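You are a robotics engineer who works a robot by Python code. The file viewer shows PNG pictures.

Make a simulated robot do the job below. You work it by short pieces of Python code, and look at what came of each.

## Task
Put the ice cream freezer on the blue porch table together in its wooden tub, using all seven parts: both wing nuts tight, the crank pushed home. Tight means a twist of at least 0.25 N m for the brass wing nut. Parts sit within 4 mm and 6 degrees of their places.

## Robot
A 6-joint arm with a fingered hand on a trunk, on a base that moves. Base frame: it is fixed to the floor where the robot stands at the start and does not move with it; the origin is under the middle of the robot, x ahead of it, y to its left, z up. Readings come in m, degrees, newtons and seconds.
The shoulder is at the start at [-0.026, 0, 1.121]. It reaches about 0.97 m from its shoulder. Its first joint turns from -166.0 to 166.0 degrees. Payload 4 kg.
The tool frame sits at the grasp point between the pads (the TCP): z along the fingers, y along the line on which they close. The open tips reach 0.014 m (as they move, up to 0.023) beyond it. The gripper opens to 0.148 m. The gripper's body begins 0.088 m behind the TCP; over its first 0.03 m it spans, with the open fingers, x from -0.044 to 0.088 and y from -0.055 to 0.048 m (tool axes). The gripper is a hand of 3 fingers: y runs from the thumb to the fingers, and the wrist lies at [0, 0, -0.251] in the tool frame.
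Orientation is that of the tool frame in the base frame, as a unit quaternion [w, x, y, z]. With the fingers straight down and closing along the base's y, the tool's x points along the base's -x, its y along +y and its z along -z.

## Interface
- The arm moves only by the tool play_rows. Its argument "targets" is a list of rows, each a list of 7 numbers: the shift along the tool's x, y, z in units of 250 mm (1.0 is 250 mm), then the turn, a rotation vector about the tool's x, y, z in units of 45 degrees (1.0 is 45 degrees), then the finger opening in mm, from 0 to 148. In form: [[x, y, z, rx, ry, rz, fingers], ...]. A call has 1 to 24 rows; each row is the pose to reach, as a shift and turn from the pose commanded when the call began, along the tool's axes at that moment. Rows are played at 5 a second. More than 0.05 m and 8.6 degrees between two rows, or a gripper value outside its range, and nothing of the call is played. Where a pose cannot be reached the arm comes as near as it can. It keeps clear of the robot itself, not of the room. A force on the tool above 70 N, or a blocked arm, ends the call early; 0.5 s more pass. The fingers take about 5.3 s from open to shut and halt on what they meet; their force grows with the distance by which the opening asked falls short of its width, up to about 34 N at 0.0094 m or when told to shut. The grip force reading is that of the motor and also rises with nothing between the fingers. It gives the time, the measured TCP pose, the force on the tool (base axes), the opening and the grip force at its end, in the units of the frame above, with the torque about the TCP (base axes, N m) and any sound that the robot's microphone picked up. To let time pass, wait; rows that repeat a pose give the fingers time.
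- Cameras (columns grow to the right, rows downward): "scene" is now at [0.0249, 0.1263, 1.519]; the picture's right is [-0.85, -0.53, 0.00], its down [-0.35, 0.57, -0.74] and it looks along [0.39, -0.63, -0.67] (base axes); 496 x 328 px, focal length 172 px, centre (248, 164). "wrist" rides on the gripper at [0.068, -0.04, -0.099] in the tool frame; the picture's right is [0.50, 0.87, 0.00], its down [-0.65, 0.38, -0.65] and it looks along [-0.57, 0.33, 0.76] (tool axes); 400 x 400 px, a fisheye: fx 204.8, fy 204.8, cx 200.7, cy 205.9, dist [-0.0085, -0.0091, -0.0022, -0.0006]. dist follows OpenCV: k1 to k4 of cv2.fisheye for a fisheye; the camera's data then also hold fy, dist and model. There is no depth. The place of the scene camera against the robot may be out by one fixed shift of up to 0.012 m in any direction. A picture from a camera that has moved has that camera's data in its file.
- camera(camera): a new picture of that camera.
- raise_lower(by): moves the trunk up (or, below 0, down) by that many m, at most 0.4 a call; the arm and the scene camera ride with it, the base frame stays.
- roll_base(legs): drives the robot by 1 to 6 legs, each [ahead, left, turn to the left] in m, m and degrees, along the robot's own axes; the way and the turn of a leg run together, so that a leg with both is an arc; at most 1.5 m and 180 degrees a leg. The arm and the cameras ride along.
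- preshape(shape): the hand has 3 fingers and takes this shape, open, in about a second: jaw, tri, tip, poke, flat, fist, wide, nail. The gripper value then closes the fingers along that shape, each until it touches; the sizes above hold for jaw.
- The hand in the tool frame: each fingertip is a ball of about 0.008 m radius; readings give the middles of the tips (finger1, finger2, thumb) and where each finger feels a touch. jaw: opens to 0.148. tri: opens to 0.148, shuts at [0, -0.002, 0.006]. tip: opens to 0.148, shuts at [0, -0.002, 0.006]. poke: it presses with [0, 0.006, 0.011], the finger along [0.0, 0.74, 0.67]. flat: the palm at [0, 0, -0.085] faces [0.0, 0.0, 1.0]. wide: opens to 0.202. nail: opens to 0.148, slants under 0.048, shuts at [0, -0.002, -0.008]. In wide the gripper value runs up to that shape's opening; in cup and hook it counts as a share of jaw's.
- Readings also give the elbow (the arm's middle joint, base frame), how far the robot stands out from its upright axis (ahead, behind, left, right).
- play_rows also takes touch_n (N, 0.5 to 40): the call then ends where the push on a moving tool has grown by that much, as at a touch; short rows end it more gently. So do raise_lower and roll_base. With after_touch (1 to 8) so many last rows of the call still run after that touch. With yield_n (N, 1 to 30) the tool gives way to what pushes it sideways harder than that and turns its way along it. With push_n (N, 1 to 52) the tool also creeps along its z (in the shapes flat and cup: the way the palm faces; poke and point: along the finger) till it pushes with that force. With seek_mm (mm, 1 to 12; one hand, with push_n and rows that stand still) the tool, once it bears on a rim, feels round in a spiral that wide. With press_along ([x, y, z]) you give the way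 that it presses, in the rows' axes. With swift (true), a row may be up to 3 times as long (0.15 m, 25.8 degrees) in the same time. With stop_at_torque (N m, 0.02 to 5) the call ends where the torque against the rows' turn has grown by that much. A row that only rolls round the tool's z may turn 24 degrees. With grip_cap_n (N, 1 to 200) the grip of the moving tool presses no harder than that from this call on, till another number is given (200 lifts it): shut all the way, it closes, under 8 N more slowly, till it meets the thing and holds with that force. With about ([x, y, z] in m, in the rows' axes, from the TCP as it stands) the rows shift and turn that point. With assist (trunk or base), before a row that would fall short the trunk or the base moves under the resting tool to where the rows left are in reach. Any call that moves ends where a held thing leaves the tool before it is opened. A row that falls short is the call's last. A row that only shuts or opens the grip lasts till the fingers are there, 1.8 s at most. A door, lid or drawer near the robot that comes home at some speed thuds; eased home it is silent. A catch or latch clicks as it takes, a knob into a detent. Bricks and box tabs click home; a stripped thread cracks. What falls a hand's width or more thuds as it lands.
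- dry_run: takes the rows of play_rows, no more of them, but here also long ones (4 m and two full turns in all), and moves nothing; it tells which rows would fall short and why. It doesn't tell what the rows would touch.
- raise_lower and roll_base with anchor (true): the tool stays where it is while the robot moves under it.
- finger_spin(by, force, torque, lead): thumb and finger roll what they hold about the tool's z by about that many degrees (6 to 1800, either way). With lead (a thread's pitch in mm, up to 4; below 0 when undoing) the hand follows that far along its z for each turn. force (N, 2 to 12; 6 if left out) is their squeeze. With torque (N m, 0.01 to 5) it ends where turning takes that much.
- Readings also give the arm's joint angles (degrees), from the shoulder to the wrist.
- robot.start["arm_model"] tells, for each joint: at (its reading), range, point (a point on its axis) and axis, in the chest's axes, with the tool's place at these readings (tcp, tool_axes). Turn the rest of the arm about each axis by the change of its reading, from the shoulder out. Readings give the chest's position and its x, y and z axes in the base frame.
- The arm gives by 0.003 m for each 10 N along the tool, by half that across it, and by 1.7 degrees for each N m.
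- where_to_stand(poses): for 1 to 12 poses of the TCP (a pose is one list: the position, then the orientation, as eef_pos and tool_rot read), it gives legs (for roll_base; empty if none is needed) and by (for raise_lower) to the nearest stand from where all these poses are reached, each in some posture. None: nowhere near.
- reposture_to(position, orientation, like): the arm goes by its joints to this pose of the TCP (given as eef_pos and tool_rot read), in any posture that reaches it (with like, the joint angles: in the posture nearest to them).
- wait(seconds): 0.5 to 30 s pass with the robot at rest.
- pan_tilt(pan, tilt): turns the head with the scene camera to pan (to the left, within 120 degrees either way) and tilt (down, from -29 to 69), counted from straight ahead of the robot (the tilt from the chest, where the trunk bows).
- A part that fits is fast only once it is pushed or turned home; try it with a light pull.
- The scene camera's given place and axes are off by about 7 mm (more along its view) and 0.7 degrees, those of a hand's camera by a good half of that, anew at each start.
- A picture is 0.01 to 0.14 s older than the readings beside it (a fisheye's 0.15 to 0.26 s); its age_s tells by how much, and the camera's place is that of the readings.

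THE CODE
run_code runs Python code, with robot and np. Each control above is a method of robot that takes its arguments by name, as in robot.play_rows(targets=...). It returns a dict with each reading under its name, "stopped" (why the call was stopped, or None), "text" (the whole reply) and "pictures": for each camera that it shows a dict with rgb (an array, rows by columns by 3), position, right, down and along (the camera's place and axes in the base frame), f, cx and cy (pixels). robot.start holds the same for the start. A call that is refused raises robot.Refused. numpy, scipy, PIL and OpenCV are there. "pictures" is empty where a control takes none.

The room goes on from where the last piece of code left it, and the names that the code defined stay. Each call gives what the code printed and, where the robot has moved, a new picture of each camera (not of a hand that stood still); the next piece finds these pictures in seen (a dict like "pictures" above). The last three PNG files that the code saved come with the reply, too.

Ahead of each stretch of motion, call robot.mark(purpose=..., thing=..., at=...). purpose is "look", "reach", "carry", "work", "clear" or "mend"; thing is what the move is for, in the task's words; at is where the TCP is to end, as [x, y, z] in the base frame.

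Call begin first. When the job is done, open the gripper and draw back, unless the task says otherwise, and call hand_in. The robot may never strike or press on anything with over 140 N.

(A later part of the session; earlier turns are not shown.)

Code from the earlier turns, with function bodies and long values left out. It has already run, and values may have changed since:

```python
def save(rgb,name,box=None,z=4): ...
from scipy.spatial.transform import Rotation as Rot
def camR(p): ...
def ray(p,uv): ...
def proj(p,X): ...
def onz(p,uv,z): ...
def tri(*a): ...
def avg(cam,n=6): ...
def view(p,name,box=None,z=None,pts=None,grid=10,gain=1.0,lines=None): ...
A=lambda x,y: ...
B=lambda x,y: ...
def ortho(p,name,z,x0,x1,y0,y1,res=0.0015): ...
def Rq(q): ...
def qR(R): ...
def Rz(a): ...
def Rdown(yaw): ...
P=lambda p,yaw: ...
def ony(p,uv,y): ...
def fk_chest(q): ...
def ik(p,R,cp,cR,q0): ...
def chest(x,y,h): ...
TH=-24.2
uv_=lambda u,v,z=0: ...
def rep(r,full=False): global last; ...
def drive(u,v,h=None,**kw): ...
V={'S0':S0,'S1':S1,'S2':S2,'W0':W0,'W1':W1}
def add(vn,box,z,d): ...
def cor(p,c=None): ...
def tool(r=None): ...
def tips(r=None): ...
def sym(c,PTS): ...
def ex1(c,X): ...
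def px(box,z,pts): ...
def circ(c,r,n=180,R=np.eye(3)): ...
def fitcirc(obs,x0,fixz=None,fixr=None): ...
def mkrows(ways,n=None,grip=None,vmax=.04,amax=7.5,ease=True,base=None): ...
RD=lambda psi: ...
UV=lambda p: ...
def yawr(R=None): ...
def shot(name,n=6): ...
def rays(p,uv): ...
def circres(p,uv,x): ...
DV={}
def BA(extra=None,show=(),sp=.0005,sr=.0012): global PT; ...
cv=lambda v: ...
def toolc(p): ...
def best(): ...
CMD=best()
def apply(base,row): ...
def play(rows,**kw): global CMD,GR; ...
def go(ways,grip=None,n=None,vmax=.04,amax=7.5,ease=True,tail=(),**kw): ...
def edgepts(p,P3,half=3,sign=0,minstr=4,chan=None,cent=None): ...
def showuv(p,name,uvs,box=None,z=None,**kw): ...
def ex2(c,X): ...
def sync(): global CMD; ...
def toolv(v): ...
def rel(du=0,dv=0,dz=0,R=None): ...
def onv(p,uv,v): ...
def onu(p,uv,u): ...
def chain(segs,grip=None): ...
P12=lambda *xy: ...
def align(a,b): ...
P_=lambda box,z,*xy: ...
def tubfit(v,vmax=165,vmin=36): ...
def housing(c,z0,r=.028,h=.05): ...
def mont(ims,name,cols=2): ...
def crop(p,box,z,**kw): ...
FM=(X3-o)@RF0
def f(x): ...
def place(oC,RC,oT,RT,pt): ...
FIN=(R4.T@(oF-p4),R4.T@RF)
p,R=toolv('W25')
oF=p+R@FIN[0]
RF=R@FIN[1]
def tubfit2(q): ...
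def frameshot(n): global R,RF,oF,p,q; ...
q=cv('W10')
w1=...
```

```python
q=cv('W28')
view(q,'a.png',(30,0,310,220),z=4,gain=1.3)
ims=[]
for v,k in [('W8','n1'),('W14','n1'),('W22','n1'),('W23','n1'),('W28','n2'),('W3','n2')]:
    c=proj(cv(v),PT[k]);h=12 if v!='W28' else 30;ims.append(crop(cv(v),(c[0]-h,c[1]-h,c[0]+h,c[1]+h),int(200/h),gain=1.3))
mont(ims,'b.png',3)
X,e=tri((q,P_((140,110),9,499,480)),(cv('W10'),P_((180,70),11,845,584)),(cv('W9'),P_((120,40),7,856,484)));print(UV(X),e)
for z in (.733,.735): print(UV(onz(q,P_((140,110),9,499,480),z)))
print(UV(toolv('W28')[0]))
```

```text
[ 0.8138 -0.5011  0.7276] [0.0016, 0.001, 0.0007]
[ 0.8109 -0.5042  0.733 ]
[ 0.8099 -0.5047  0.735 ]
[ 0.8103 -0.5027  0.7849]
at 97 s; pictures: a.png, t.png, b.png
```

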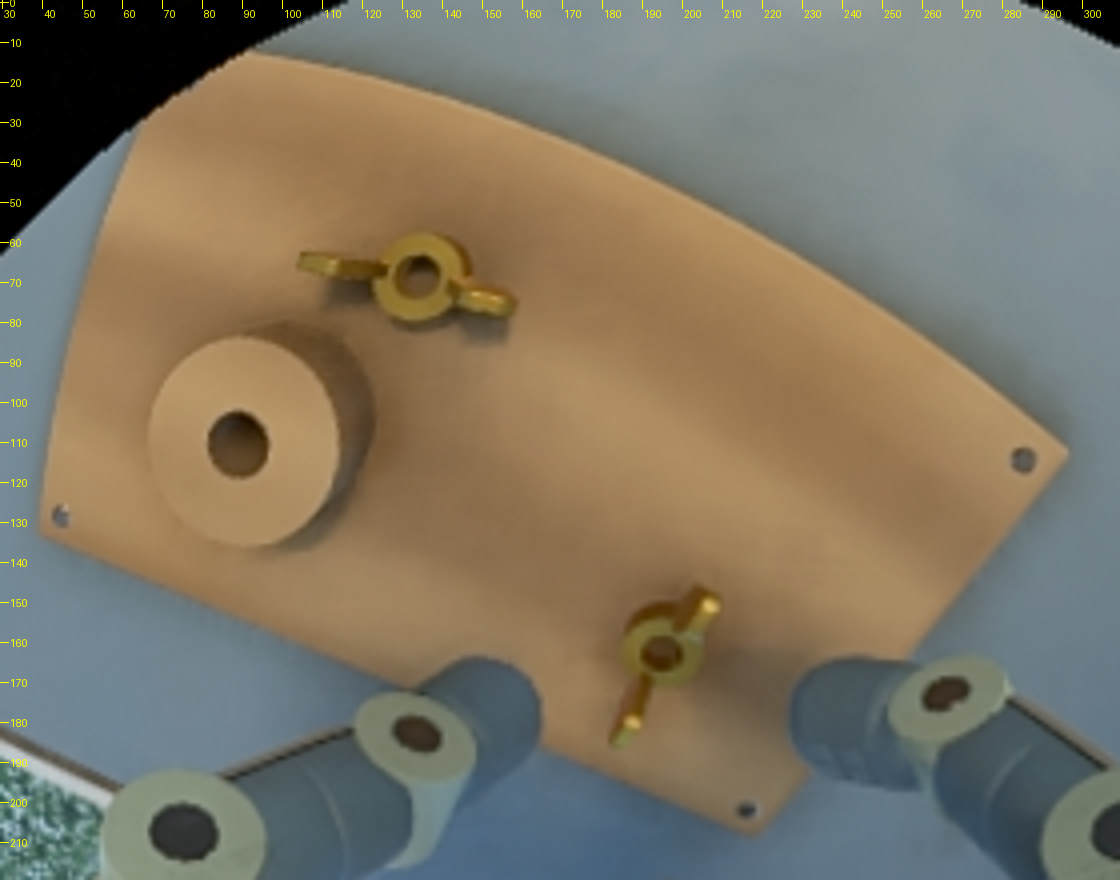

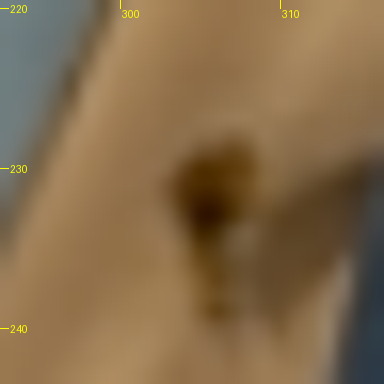

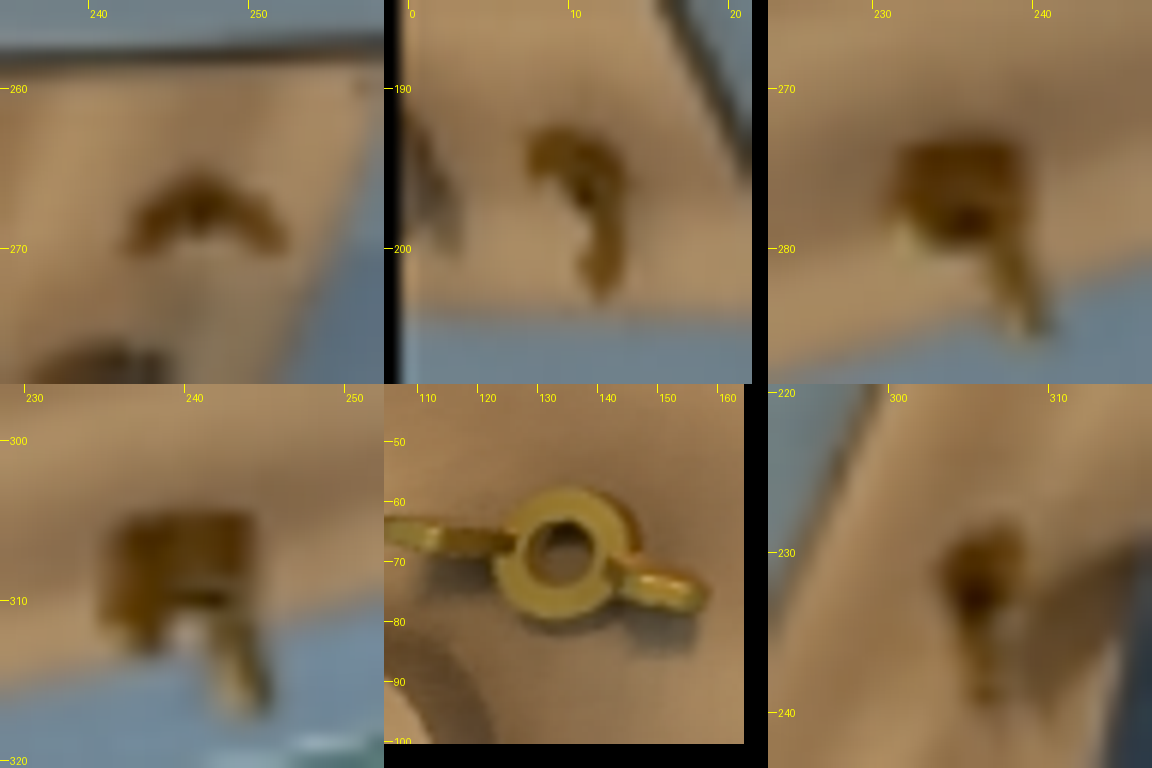

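```python
add('W28',(30,0),4,dict(bdFL=(1070,453),bdBL=(757,837),scFL=(1023,460),n1=(661.5,653),n2=(418,277),scBL=(746,810),scBR=(61,515)))
add('W10',(100,50),5,dict(scBL=(883,455),scBR=(326,445)))
add('W9',(0,0),3,dict(scBL=(779,372)))
add('W22',(0,0),3,dict(fhn=(383,136),fhf=(735,658),scFL=(716,746),bdFR=(443,834),bdBL=(801,824),pR=(285,153),pL=(429,43),qL=(807,657),qR=(697,704)))
BA(ex2,['n1','n2','bdFL','bdBL','scFL','scBL','scBR','fhn','fhf','snt','sft'],sp=.0008)
p,R=toolv('W28');print(UV(p),UV(PT['n1']-p),DV['W28'])
q=cv('W28')
for n,a,b in[('n1',(712,598),(619,742)),('n2',(298,262),(516,304))]:
    a=onz(q,P_((30,0),4,*a),.740);b=onz(q,P_((30,0),4,*b),.740);d=UV(b-a);print(n,UV((a+b)/2),np.linalg.norm(d),np.degrees(np.arctan2(d[1],d[0])))
```

```text
rms 0.7778211368147232 {'S': array([ 0.0084,  0.0013,  0.0099, -0.0137,  0.0112, -0.0052]), 'W': array([ 0.0023, -0.005 ,  0.0034, -0.0066,  0.0023,  0.0067])} sd [0.0002 0.0006 0.0008 0.0012 0.0011 0.0011]
can0 [ 0.3172 -0.4429  0.9107  0.0553] uv [ 0.4709 -0.274   0.9107] [0.0005 0.0005 0.001  0.0002]
tubrim [ 0.6146 -0.1942  0.9454  0.1045] uv [0.6402 0.0748 0.9454] [0.0005 0.0006 0.0012 0.0004]
bdBL uv [ 0.8493 -0.4548  0.7275] [0.0008 0.0006 0.0013] [('S2', 0.6), ('S1', 0.2), ('W1', 0.6), ('S0', 0.3), ('W8', 0.1), ('W9', 0.3), ('W10', 0.2), ('W28', 0.1), ('W22', 0.6)]
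bdFL uv [ 0.7311 -0.4542  0.7263] [0.0006 0.0006 0.0013] [('S2', 0.5), ('S1', 0.5), ('W1', 0.2), ('S0', 0.5), ('W2', 0.4), ('W3', 0.3), ('W8', 0.5), ('W9', 0.3), ('W10', 0.1), ('W28', 0.1)]
fhf uv [ 0.6859 -0.4272  0.7277] [0.0006 0.0006 0.0011] [('S2', 0.3), ('S1', 0.3), ('W1', 0.2), ('W2', 0.3), ('W3', 0.2), ('W4', 0.4), ('W8', 0.1), ('W9', 0.3), ('W10', 0.3), ('W22', 0.0)]
fhn uv [ 0.4426 -0.412   0.7276] [0.0006 0.0006 0.0012] [('S2', 0.3), ('S1', 0.6), ('W1', 0.2), ('S0', 0.1), ('W0', 0.3), ('W2', 0.2), ('W8', 0.8), ('W22', 0.1)]
n1 uv [ 0.8111 -0.5032  0.7358] [0.0008 0.0006 0.0016] [('S2', 0.4), ('S1', 0.4), ('W1', 0.4), ('S0', 0.4), ('W8', 0.2), ('W9', 0.2), ('W10', 0.1), ('W28', 0.2)]
n2 uv [ 0.764  -0.5768  0.7353] [0.0006 0.0006 0.0016] [('S2', 0.2), ('S1', 0.2), ('W1', 0.2), ('S0', 0.1), ('W8', 0.5), ('W9', 0.3), ('W10', 0.2), ('W28', 0.1)]
scBL uv [ 0.8429 -0.4623  0.7279] [0.0018 0.0008 0.0027] [('W28', 0.1), ('W10', 0.1), ('W9', 0.1)]
scBR uv [ 0.8428 -0.6461  0.7271] [0.0009 0.0014 0.0022] [('W28', 0.0), ('W10', 0.0)]
scFL uv [ 0.7388 -0.4622  0.7278] [0.0006 0.0006 0.0012] [('W2', 0.3), ('W3', 0.4), ('W8', 0.2), ('W9', 0.2), ('W10', 0.2), ('W28', 0.1), ('W22', 0.4)]
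sft uv [0.7618 0.075  0.9684] [0.0008 0.0008 0.0012] [('S2', 0.3), ('S0', 1.1), ('W5', 0.5), ('W6', 0.1), ('W8', 0.5)]
snt uv [0.5183 0.0751 0.9684] [0.0008 0.0007 0.0012] [('S2', 0.3), ('S0', 0.4), ('W5', 0.2), ('W6', 0.2), ('W8', 0.3)]
[ 0.8111 -0.5014  0.7861] [-0.     -0.0018 -0.0502] [ 0.0007  0.0018  0.     -0.0004  0.0004 -0.0001]
n1 [ 0.8129 -0.5019  0.74  ] 0.03819523653832257 0.12230300669244704
n2 [ 0.7643 -0.578   0.74  ] 0.040164758856371253 99.64663791904113
at 97 s; pictures: none, as the robot has not moved
```

```python
r=play(chain([([rel(0,-.0007,-.036)],dict(n=6,ease=False)),([rel(0,-.0007,-.048)],dict(n=6,ease=False))],grip=36),touch_n=2.5)
shot('W29');view(cv('W29'),'a.png',(140,130,260,250),z=9,gain=1.3,pts=[np.r_[toolv('W29')[0][:2],.7355]])
```

```text
t: 100.3 | eef_pos: [0.5329, -0.7895, 0.742] | tool_rot: [0.002, 0.211, 0.978, 0.002] | wrist_force: [-0.2, -0.6, 0.3] | ft_torque: [0.02, -0.01, -0.01] | grip_width: 0.0369 | grip_force: 0.0 | fingertips: [[0.0217, 0.0129, 0.006], [-0.0224, 0.0128, 0.0058], [-0.0001, -0.0252, 0.0062]] | joint angles: [22.5, 65.4, 0.0, 59.3, 4.3, 48.1, -115.0] | joints allow a turn about the tool's z of: [280.0, -50.0] | stopped in row 11: the force on the tool changed by as much as was asked; the commanded pose now lies on the row's line, as far along as the tool got
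   uv [ 0.8106 -0.5016  0.7428] yaw 89.9 zax [ 0.0033  0.0035 -1.    ] meas-cmd mm [0. 0. 0.] F [ 0.1 -0.6  0.3] stopped: stopped in row 11: the force on the tool changed by as much as was asked; the commanded pose now lies on the row's line, as far along as the tool got
at 100 s; pictures: scene, wrist, a.png
```

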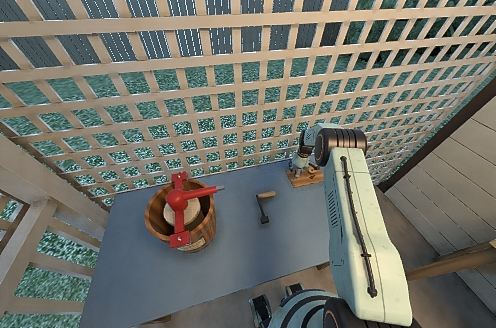

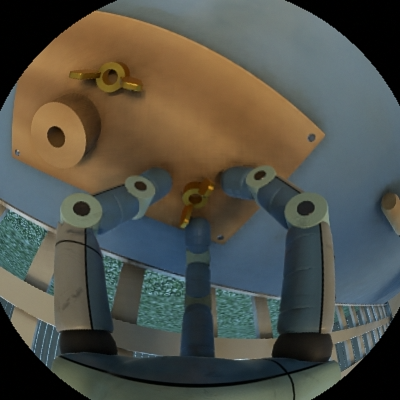

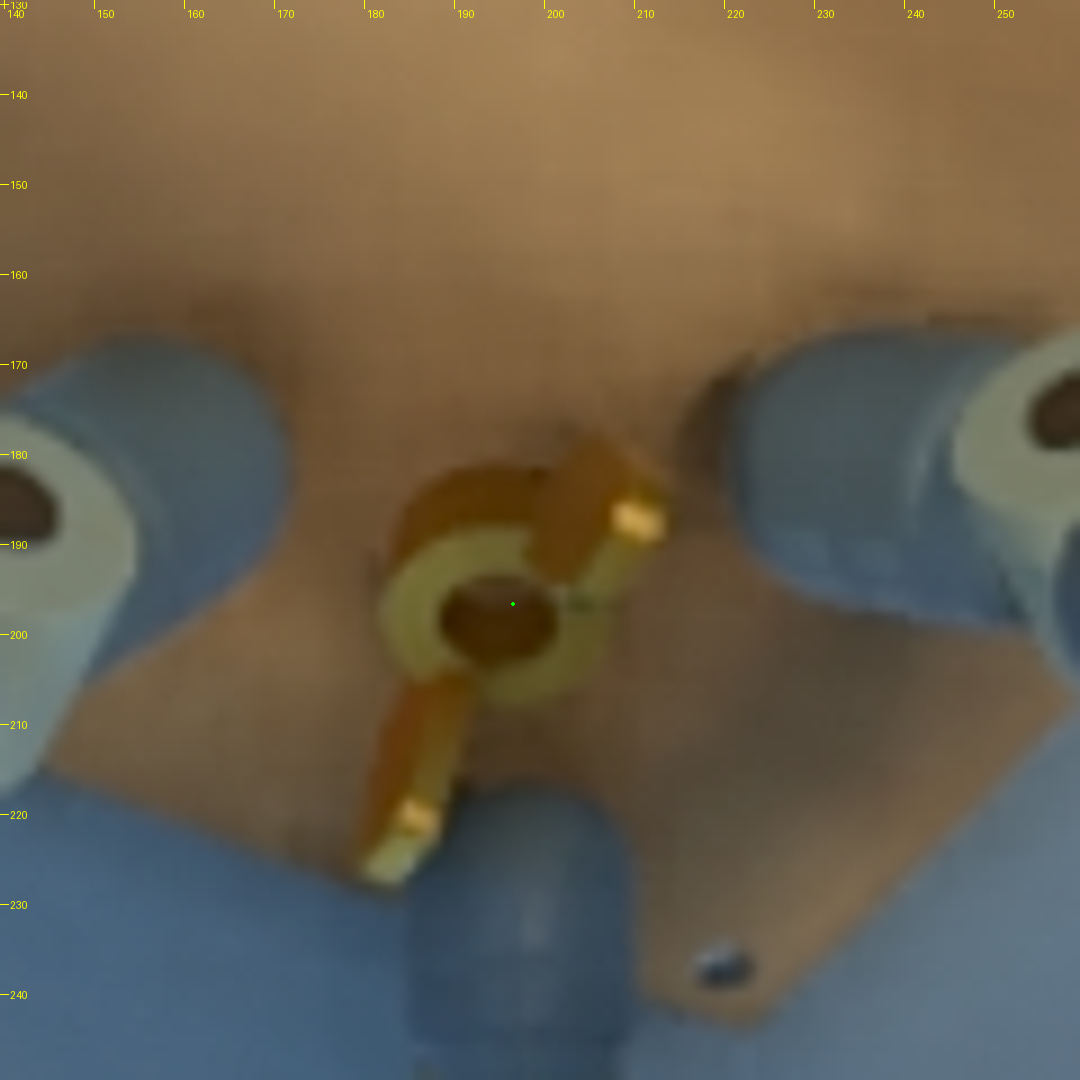

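```python
r=play([[0,0,.004,0,0,0,0]]*3,grip_cap_n=8,push_n=2.5)
shot('W30');view(cv('W30'),'a.png',(140,130,260,250),z=9,gain=1.3,pts=[np.r_[toolv('W30')[0][:2],.7365]])
```

```text
t: 102.6 | eef_pos: [0.533, -0.7895, 0.7424] | tool_rot: [0.002, 0.211, 0.978, 0.001] | wrist_force: [0.0, -0.1, 2.1] | mean force: [-0.41, -0.2, 2.46] | ft_torque: [-0.02, 0.03, 0.01] | grip_width: 0.0118 | grip_force: 7.8 | fingertips: [[0.0107, 0.0079, 0.0052], [-0.0101, 0.0072, 0.0048], [-0.0001, -0.0138, 0.0061]] | touch: [[0.0074, 0.0038, 0.0073], [-0.0064, 0.0035, 0.0066], [0.0009, -0.0093, 0.0067]] | joint angles: [22.5, 65.3, 0.0, 59.3, 4.2, 48.1, -114.9] | joints allow a turn about the tool's z of: [280.0, -50.0]
   uv [ 0.8107 -0.5016  0.7431] yaw 89.9 zax [ 0.0034  0.0021 -1.    ] meas-cmd mm [0. 0. 0.] F [ 0.  -0.1  2.1] stopped: None
at 103 s; pictures: scene, wrist, a.png
```

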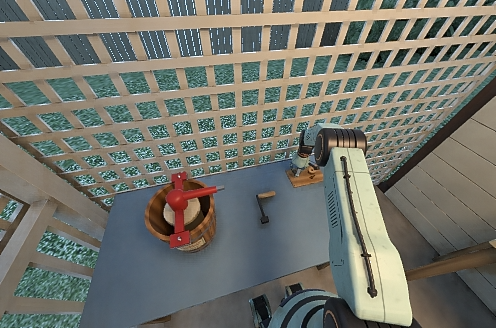

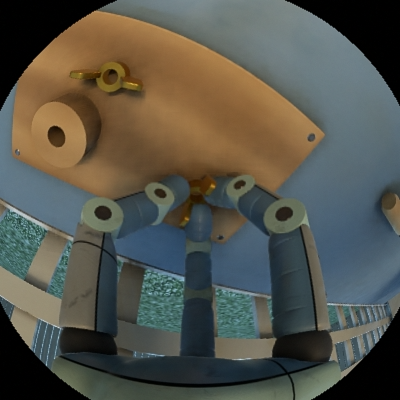

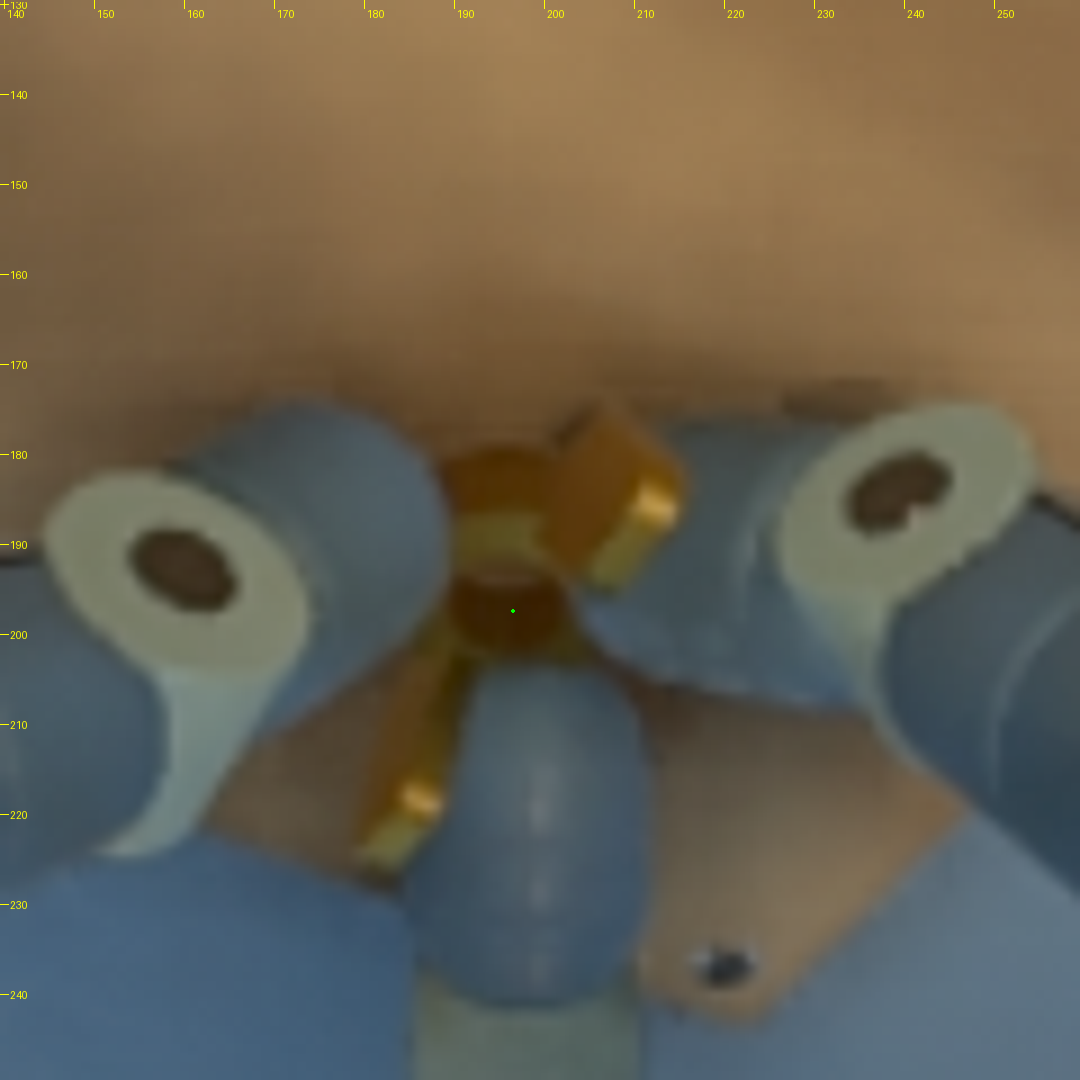

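```python
robot.mark(purpose='carry',thing='wing nut',at=list(uv_(.7622,.0755,.983)))
r=go([rel(0,0,.016)],n=3,ease=False)
shot('W31');view(cv('W31'),'a.png',(140,130,260,250),z=9,gain=1.3,pts=[apply(toolv('W31'),[0,0,.0065/.25,0,0,0])[0]])
```

```text
t: 103.7 | eef_pos: [0.5332, -0.7883, 0.757] | tool_rot: [0.002, 0.211, 0.978, 0.002] | wrist_force: [-0.5, 0.0, 0.6] | ft_torque: [-0.01, 0.03, -0.03] | grip_width: 0.0117 | grip_force: 5.5 | fingertips: [[0.0079, 0.005, 0.0035], [-0.0076, 0.0037, 0.0024], [-0.0001, -0.0109, 0.0049]] | touch: [[0.0044, 0.0011, 0.0077], [-0.0043, 0.0018, 0.0094], [0.0017, -0.0093, 0.0123]] | joint angles: [22.6, 63.6, 0.0, 60.5, 4.3, 48.7, -115.0] | joints allow a turn about the tool's z of: [280.0, -50.0]
   uv [ 0.8101 -0.501   0.7574] yaw 89.9 zax [ 0.0033  0.0041 -1.    ] meas-cmd mm [-0.6  0.6 -1.6] F [-0.5 -0.2  0.6] stopped: None
at 104 s; pictures: scene, wrist, a.png
```

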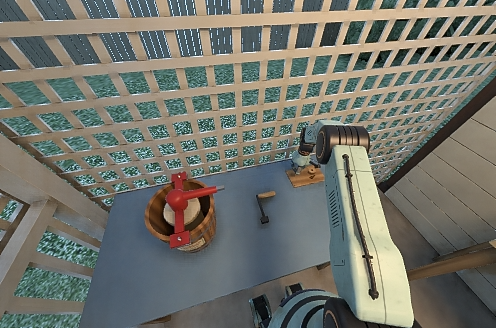

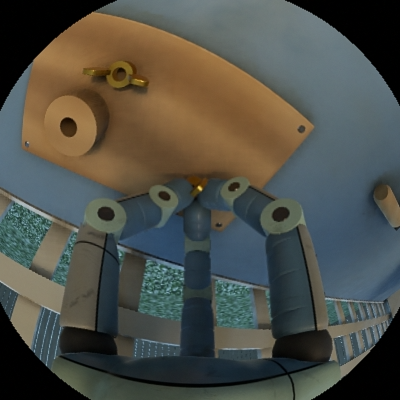

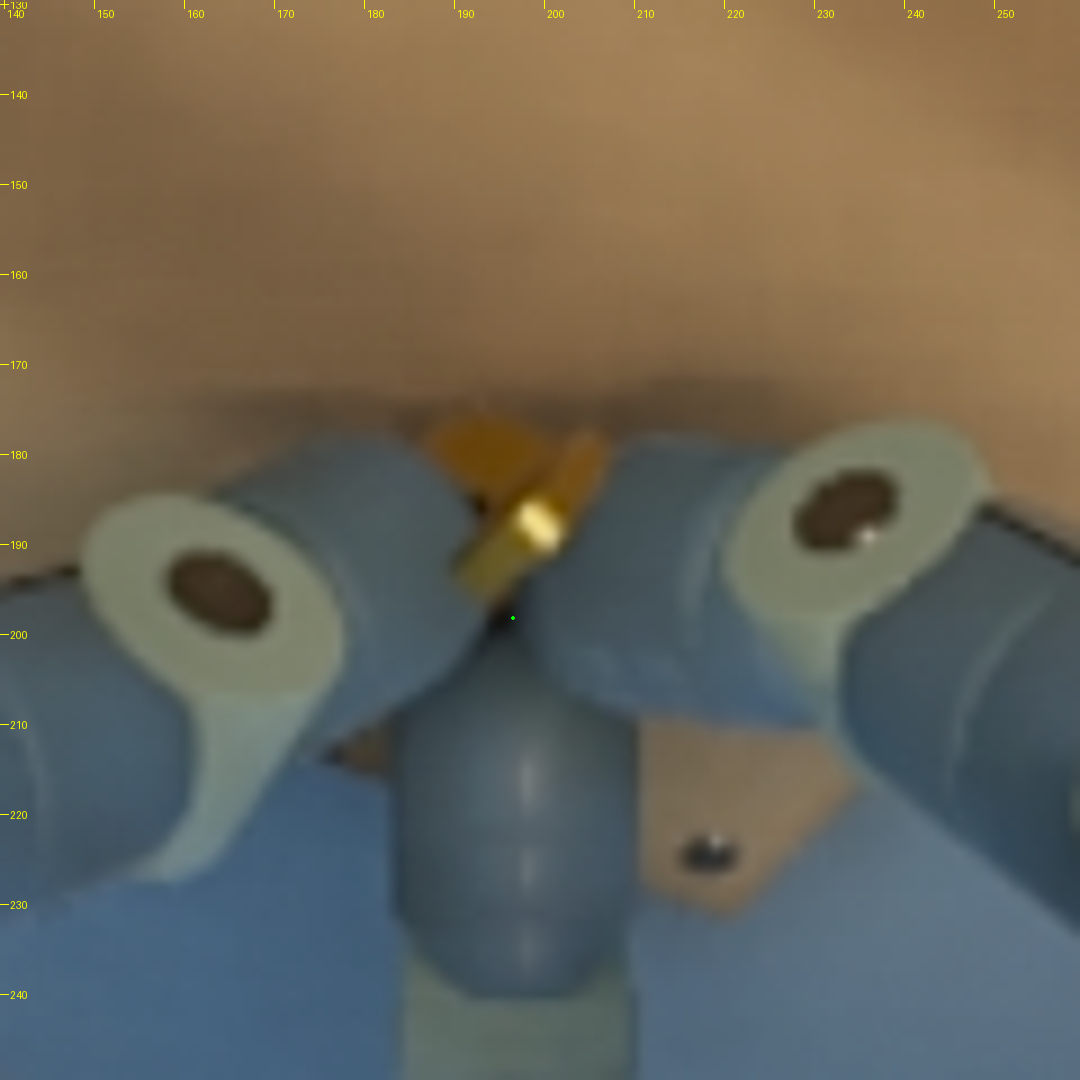

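```python
robot.mark(purpose='mend',thing='wing nut',at=list(uv_(.811,-.502,.748)))
r=go([rel(0,0,-.014)],n=8,ease=False,touch_n=2.5)
shot('W32');view(cv('W32'),'a.png',(140,130,260,250),z=7,gain=1.3)
r=go([rel()],n=1,grip=18,tail=(26,38))
shot('W33');view(cv('W33'),'b.png',(140,130,260,250),z=7,gain=1.3)
```

```text
t: 105.6 | eef_pos: [0.5329, -0.7875, 0.7493] | tool_rot: [0.002, 0.211, 0.978, 0.002] | wrist_force: [-0.1, -0.3, 1.2] | ft_torque: [0.03, -0.01, -0.03] | grip_width: 0.0103 | grip_force: 7.8 | fingertips: [[0.0079, 0.005, 0.0035], [-0.0071, 0.0041, 0.0039], [-0.0001, -0.0109, 0.0049]] | touch: [[0.0049, 0.0012, 0.008], [-0.0053, 0.0016, 0.0114], [0.0019, -0.011, 0.0126]] | joint angles: [22.5, 64.6, 0.0, 59.8, 4.3, 48.4, -114.9] | joints allow a turn about the tool's z of: [280.0, -50.0] | stopped in row 7: the force on the tool changed by as much as was asked; the commanded pose now lies on the row's line, as far along as the tool got
   uv [ 0.8099 -0.5007  0.7492] yaw 89.8 zax [ 0.0025  0.0035 -1.    ] meas-cmd mm [0. 0. 0.] F [ 0.  -0.3  1.2] stopped: stopped in row 7: the force on the tool changed by as much as was asked; the commanded pose now lies on the row's line, as far along as the tool got
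t: 107.2 | eef_pos: [0.533, -0.7875, 0.7494] | tool_rot: [0.002, 0.211, 0.978, 0.002] | wrist_force: [0.1, 1.0, -0.4] | mean force: [0.19, 0.17, 0.24] | ft_torque: [0.0, -0.03, 0.04] | grip_width: 0.0389 | grip_force: 0.0 | fingertips: [[0.0225, 0.013, 0.0057], [-0.0224, 0.0126, 0.0055], [0.0, -0.0271, 0.0053]] | joint angles: [22.5, 64.6, 0.0, 59.8, 4.3, 48.4, -114.9] | joints allow a turn about the tool's z of: [280.0, -50.0]
   uv [ 0.8099 -0.5007  0.7493] yaw 89.8 zax [ 0.0025  0.0035 -1.    ] meas-cmd mm [0.  0.  0.1] F [-0.3  1.  -0.4] stopped: None
at 107 s; pictures: scene, wrist, a.png, b.png
```

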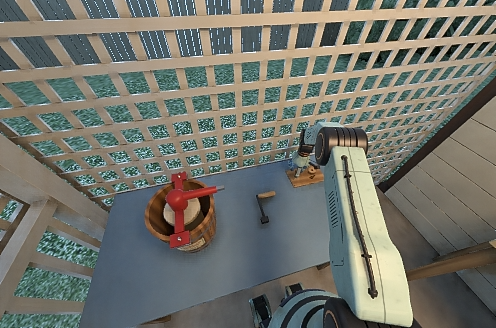

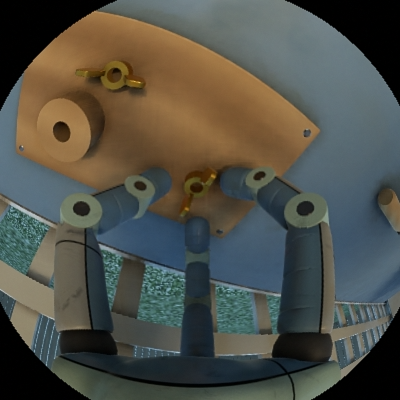

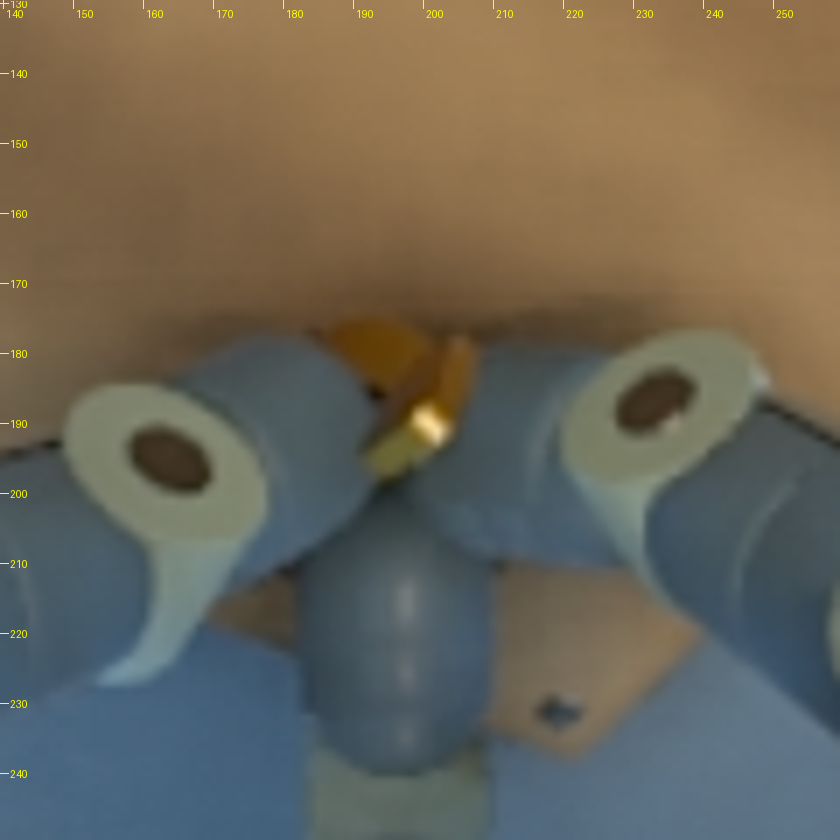

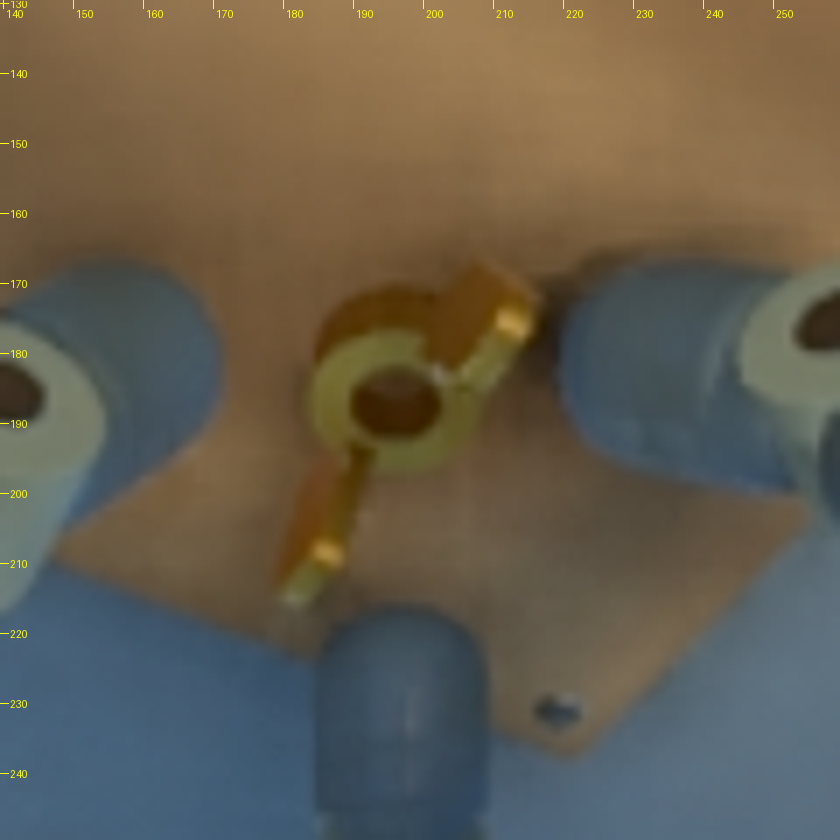

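```python
q=cv('W33');p,R=toolv('W33');N1=onz(q,P_((140,130),7,395,402),.7365);print(UV(N1),UV(p))
a=onz(q,P_((140,130),7,513,322),.744);b=onz(q,P_((140,130),7,326,553),.744);d=UV(b-a);w1=np.degrees(np.arctan2(d[1],d[0]));print(w1)
go([rel(0,0,.028)],n=3,ease=False)
rep(robot.preshape(shape='nail'),True)
robot.mark(purpose='reach',thing='wing nut',at=list(uv_(.810,-.502,.738)))
go([rel(0,0,-.022)],n=2,grip=32,tail=(32,32))
shot('W34');view(cv('W34'),'a.png',(120,120,280,260),z=7,gain=1.3)
```

```text
[ 0.8072 -0.504   0.7365] [ 0.8108 -0.5015  0.7491]
-3.3541660731433556
t: 108.3 | eef_pos: [0.5324, -0.7899, 0.7764] | tool_rot: [0.002, 0.211, 0.978, 0.002] | wrist_force: [0.0, 0.1, -0.2] | ft_torque: [-0.02, 0.02, 0.0] | grip_width: 0.0391 | grip_force: 0.0 | fingertips: [[0.0225, 0.013, 0.0057], [-0.0224, 0.0126, 0.0055], [0.0, -0.0271, 0.0053]] | joint angles: [22.6, 61.4, 0.0, 61.7, 4.2, 49.6, -114.9] | joints allow a turn about the tool's z of: [280.0, -50.0]
   uv [ 0.8095 -0.5023  0.7763] yaw 89.8 zax [ 0.0029  0.004  -1.    ] meas-cmd mm [-0.4 -1.6 -0.9] F [-0.   0.1 -0.2] stopped: None
t: 109.2
eef_pos: [0.5325, -0.7898, 0.7765]
tool_rot: [0.002, 0.211, 0.978, 0.002]
wrist_force: [0.9, -1.0, 0.8]
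ft_torque: [-0.02, -0.04, -0.03]
grip_width: 0.1406
grip_force: 0.0
shape: nail
fingertips: [[0.0705, 0.0397, 0.0064], [-0.0697, 0.041, 0.007], [0.0003, -0.0811, 0.0062]]
joint angles: [22.6, 61.4, 0.0, 61.7, 4.2, 49.7, -114.9]
elbow: [0.3402, -0.5695, 1.2214]
trunk travel left (down, up): [-0.271, 0.046]
robot x, y, heading: [0.1117, -0.3228, -24.4]
stands out: [0.657, 0.281, 0.352, 0.343]
chest position: [0.0604, -0.3015, 1.1251]
chest axes: [[0.9045, -0.404, -0.1368], [0.4078, 0.9131, 0.0], [0.1249, -0.0558, 0.9906]]
head pan, tilt: [-15.1, 48.0]
t: 110.6 | eef_pos: [0.5336, -0.79, 0.7547] | tool_rot: [0.002, 0.211, 0.978, 0.002] | wrist_force: [0.2, 0.4, -0.2] | mean force: [0.0, -0.01, -0.1] | ft_torque: [0.02, 0.0, 0.0] | grip_width: 0.076 | grip_force: 0.0 | fingertips: [[0.0347, 0.0198, 0.0015], [-0.0344, 0.0199, 0.0019], [0.0005, -0.0508, 0.0056]] | joint angles: [22.6, 64.1, 0.0, 59.9, 4.3, 48.8, -115.0] | joints allow a turn about the tool's z of: [280.0, -50.0]
   uv [ 0.8108 -0.5023  0.7553] yaw 89.8 zax [ 0.0031  0.0037 -1.    ] meas-cmd mm [ 0.9 -1.6  0.1] F [ 0.   0.4 -0.2] stopped: None
at 111 s; pictures: scene, wrist, a.png
```

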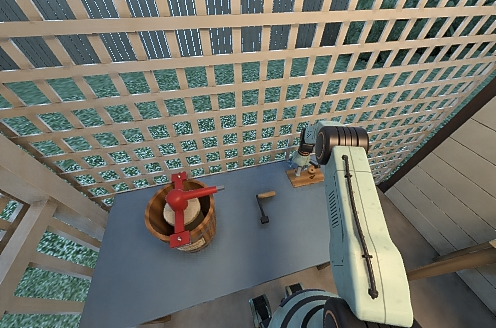

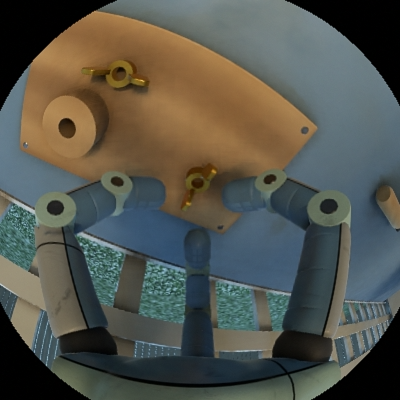

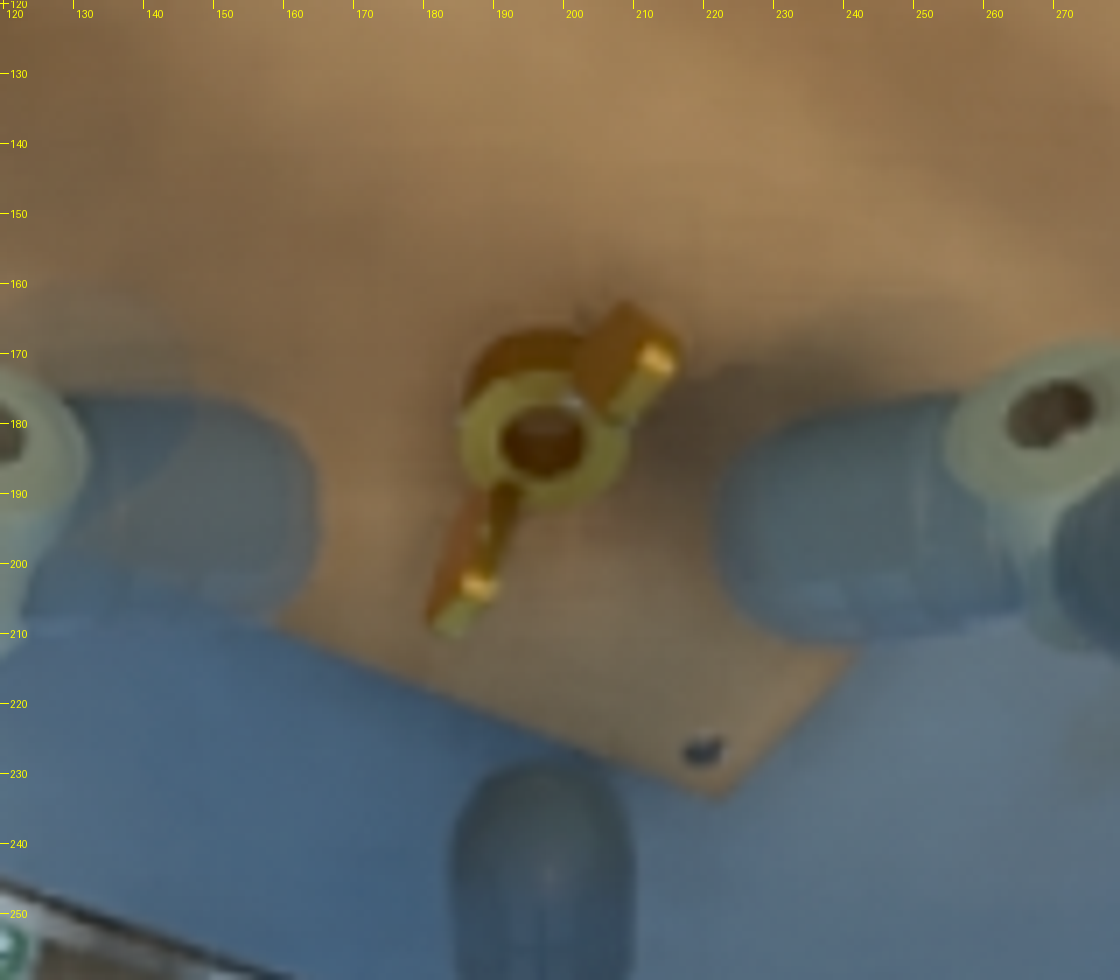

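```python
print(robot.dry_run(targets=[[0,0,0,0,0,0,32]])['text'])
shot('W34');q=cv('W34');p,R=toolv('W34');N1=onz(q,P_((120,120),7,543,441),.7365);print(UV(N1),UV(p),p)
view(q,'a.png',(40,120,360,300),z=4,gain=1.3)
```

```text
every row is in reach
fingertips at the last pose, as now bent (base frame): [[0.519, -0.77, 0.763], [0.557, -0.787, 0.763], [0.522, -0.814, 0.762]]
[ 0.8081 -0.5039  0.7365] [ 0.8111 -0.5027  0.7558] [ 0.5337 -0.791   0.7558]
at 111 s; pictures: scene, wrist, a.png
```

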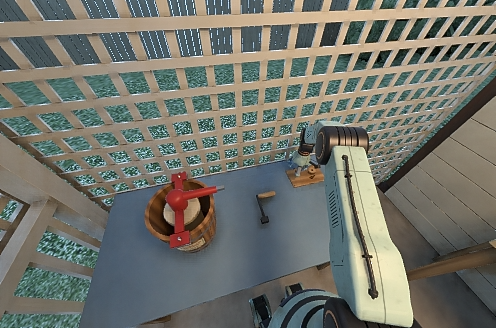

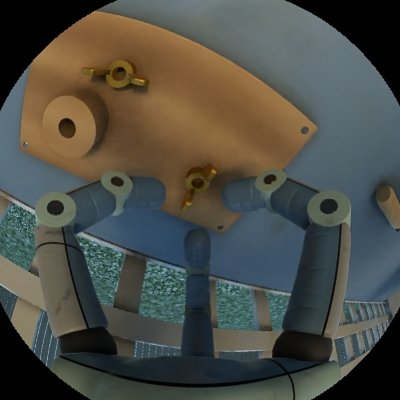

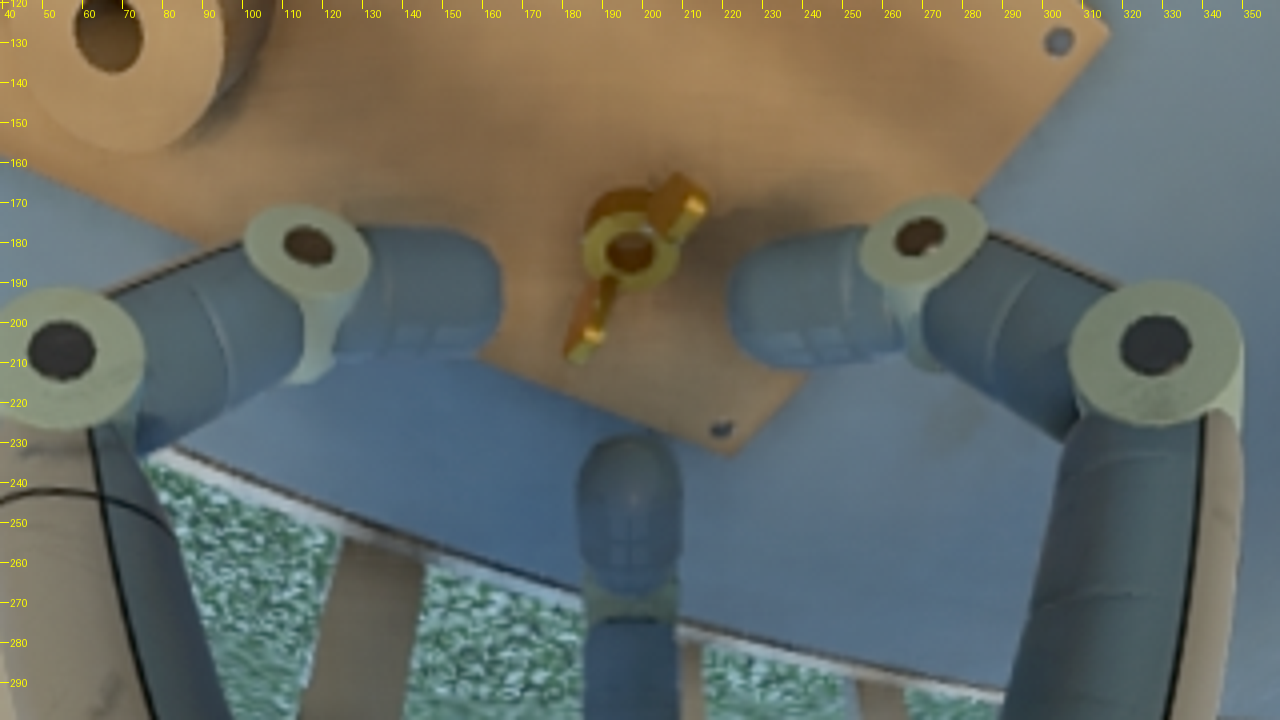

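```python
Rn=Rz(-3)@CMD[1]
r=play(chain([([rel(-.003,-.0008,-.018,Rn)],dict(n=4,ease=False)),([rel(-.003,-.0008,-.031,Rn)],dict(n=6,ease=False))],grip=32),touch_n=3)
shot('W35');view(cv('W35'),'a.png',(140,150,260,270),z=8,gain=1.3,pts=[np.r_[toolv('W35')[0][:2],.7365]])
if r['stopped'] and r['eef_pos'][2]<.735:
    r=play([[0,0,0,0,0,0,0]]*3,grip_cap_n=5,push_n=3)
    shot('W36');view(cv('W36'),'b.png',(140,150,260,270),z=8,gain=1.3,pts=[np.r_[toolv('W36')[0][:2],.7365]])
```

```text
t: 114.0 | eef_pos: [0.53, -0.7892, 0.7276] | tool_rot: [0.002, 0.236, 0.972, 0.002] | wrist_force: [0.3, 0.0, 0.5] | ft_torque: [-0.03, 0.0, -0.04] | grip_width: 0.0316 | grip_force: 0.1 | fingertips: [[0.0196, 0.0118, -0.0093], [-0.0215, 0.0111, -0.0084], [0.0001, -0.024, -0.0079]] | touch: [-, -, [0.0004, -0.0243, -0.0003]] | joint angles: [22.6, 66.8, 0.0, 59.1, 4.4, 46.9, -112.3] | joints allow a turn about the tool's z of: [280.0, -60.0] | stopped in row 10: the force on the tool changed by as much as was asked; the commanded pose now lies on the row's line, as far along as the tool got
   uv [ 0.807  -0.5033  0.7278] yaw 87.0 zax [ 0.0034  0.004  -1.    ] meas-cmd mm [0. 0. 0.] F [0.3 0.1 0.5] stopped: stopped in row 10: the force on the tool changed by as much as was asked; the commanded pose now lies on the row's line, as far along as the tool got
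t: 115.7 | eef_pos: [0.5289, -0.7896, 0.7286] | tool_rot: [0.002, 0.236, 0.972, 0.001] | wrist_force: [-0.8, 0.7, 2.7] | mean force: [-0.09, -0.22, 2.05] | ft_torque: [0.01, -0.05, 0.02] | grip_width: 0.0132 | grip_force: 4.7 | fingertips: [[0.0119, 0.0064, -0.0088], [-0.0114, 0.0069, -0.0084], [0.0005, -0.0147, -0.0095]] | touch: [[0.0086, 0.0041, -0.0071], [-0.008, 0.0042, -0.0074], [0.0003, -0.0106, -0.0063]] | joint angles: [22.6, 66.9, 0.0, 58.9, 4.4, 47.0, -112.3] | joints allow a turn about the tool's z of: [280.0, -60.0]
   uv [ 0.8069 -0.5036  0.7286] yaw 87.0 zax [ 0.0032  0.0025 -1.    ] meas-cmd mm [0. 0. 0.] F [-1.   0.3  2.7] stopped: None
at 116 s; pictures: scene, wrist, a.png, b.png
```

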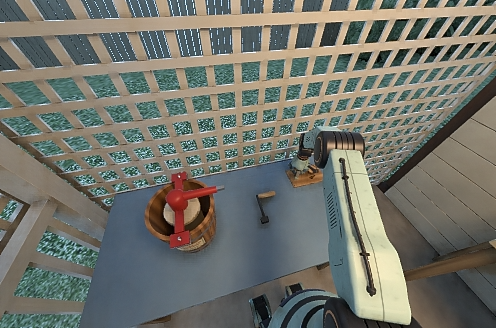

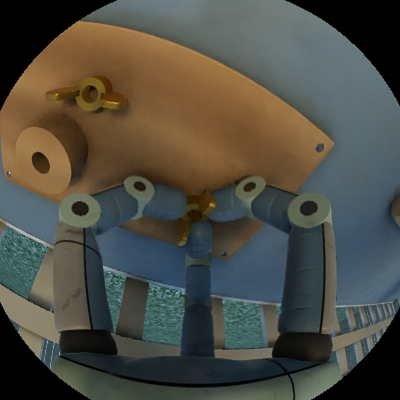

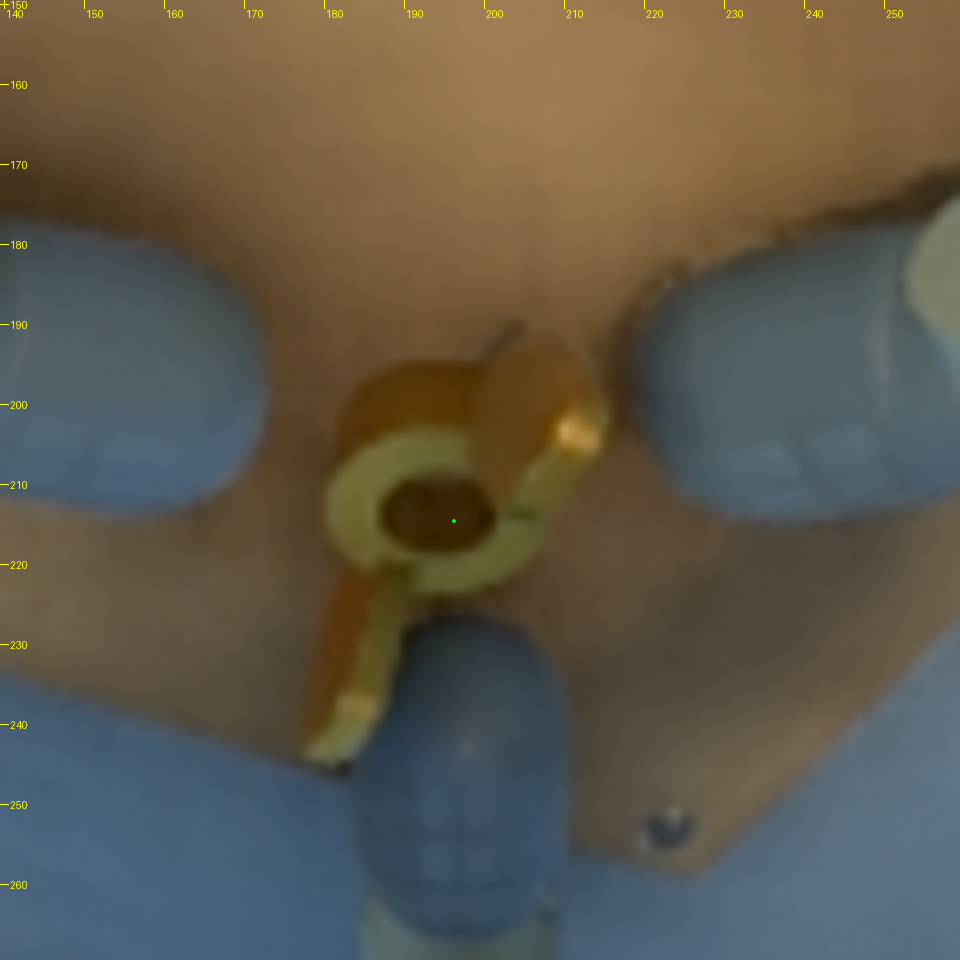

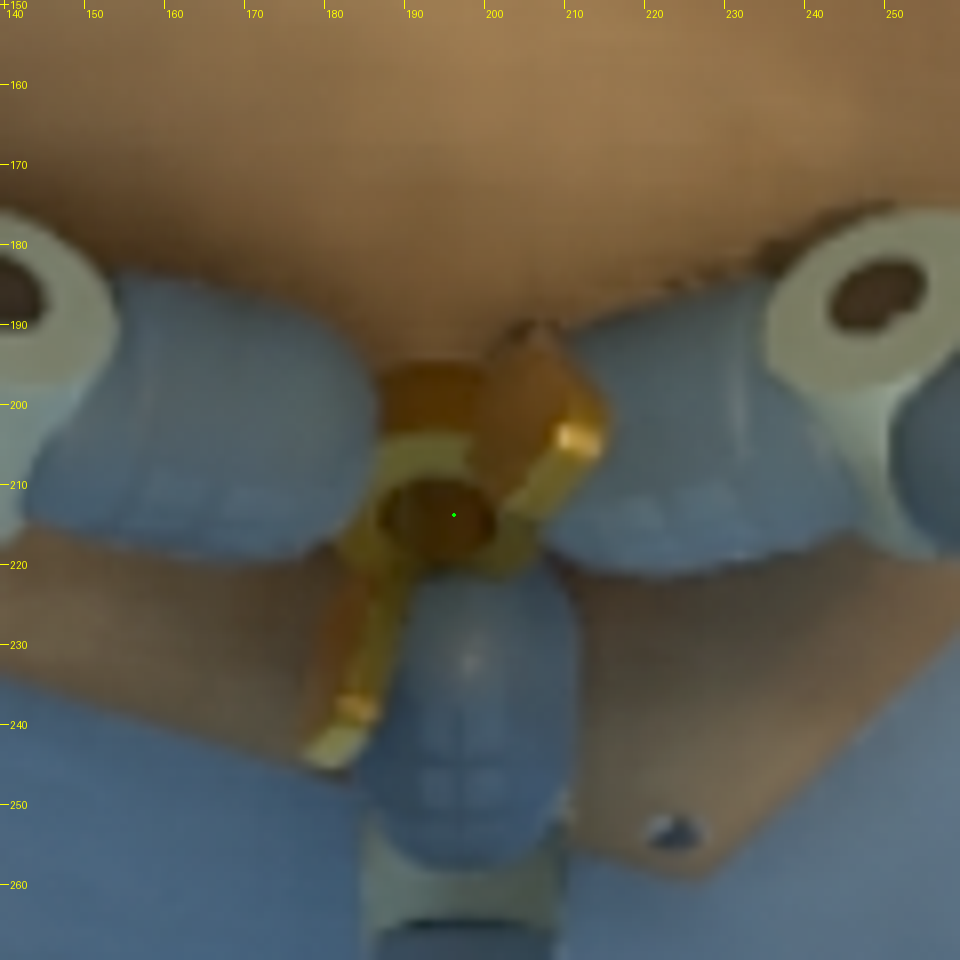

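```python
robot.mark(purpose='carry',thing='wing nut',at=list(uv_(.7622,.0755,.969)))
r=go([rel(0,0,.008)],n=2,ease=False)
shot('W37',4);view(cv('W37'),'b.png',(140,150,260,270),z=8,gain=1.3)
print(robot.dry_run(targets=[[0,0,0,0,0,0,0]])['text'])
```

```text
t: 116.4 | eef_pos: [0.5307, -0.7898, 0.7346] | tool_rot: [0.002, 0.236, 0.972, 0.002] | wrist_force: [-0.3, 0.4, -0.4] | ft_torque: [0.04, 0.01, -0.01] | grip_width: 0.0132 | grip_force: 4.5 | fingertips: [[0.0119, 0.0064, -0.0088], [-0.0114, 0.0069, -0.0084], [0.0005, -0.0147, -0.0095]] | touch: [[0.008, 0.0026, -0.0094], [-0.0065, 0.0034, -0.0076], [-0.0008, -0.0095, -0.0088]] | joint angles: [22.6, 66.0, 0.0, 59.6, 4.4, 47.2, -112.3] | joints allow a turn about the tool's z of: [280.0, -60.0]
   uv [ 0.8078 -0.5028  0.7347] yaw 87.0 zax [ 0.0029  0.0042 -1.    ] meas-cmd mm [ 0.8  0.8 -1.9] F [-0.4  0.2 -0.4] stopped: None
every row is in reach
fingertips at the last pose, as now bent (base frame): [[0.523, -0.778, 0.743], [0.543, -0.788, 0.742], [0.523, -0.803, 0.743]]
at 116 s; pictures: scene, wrist, b.png
```

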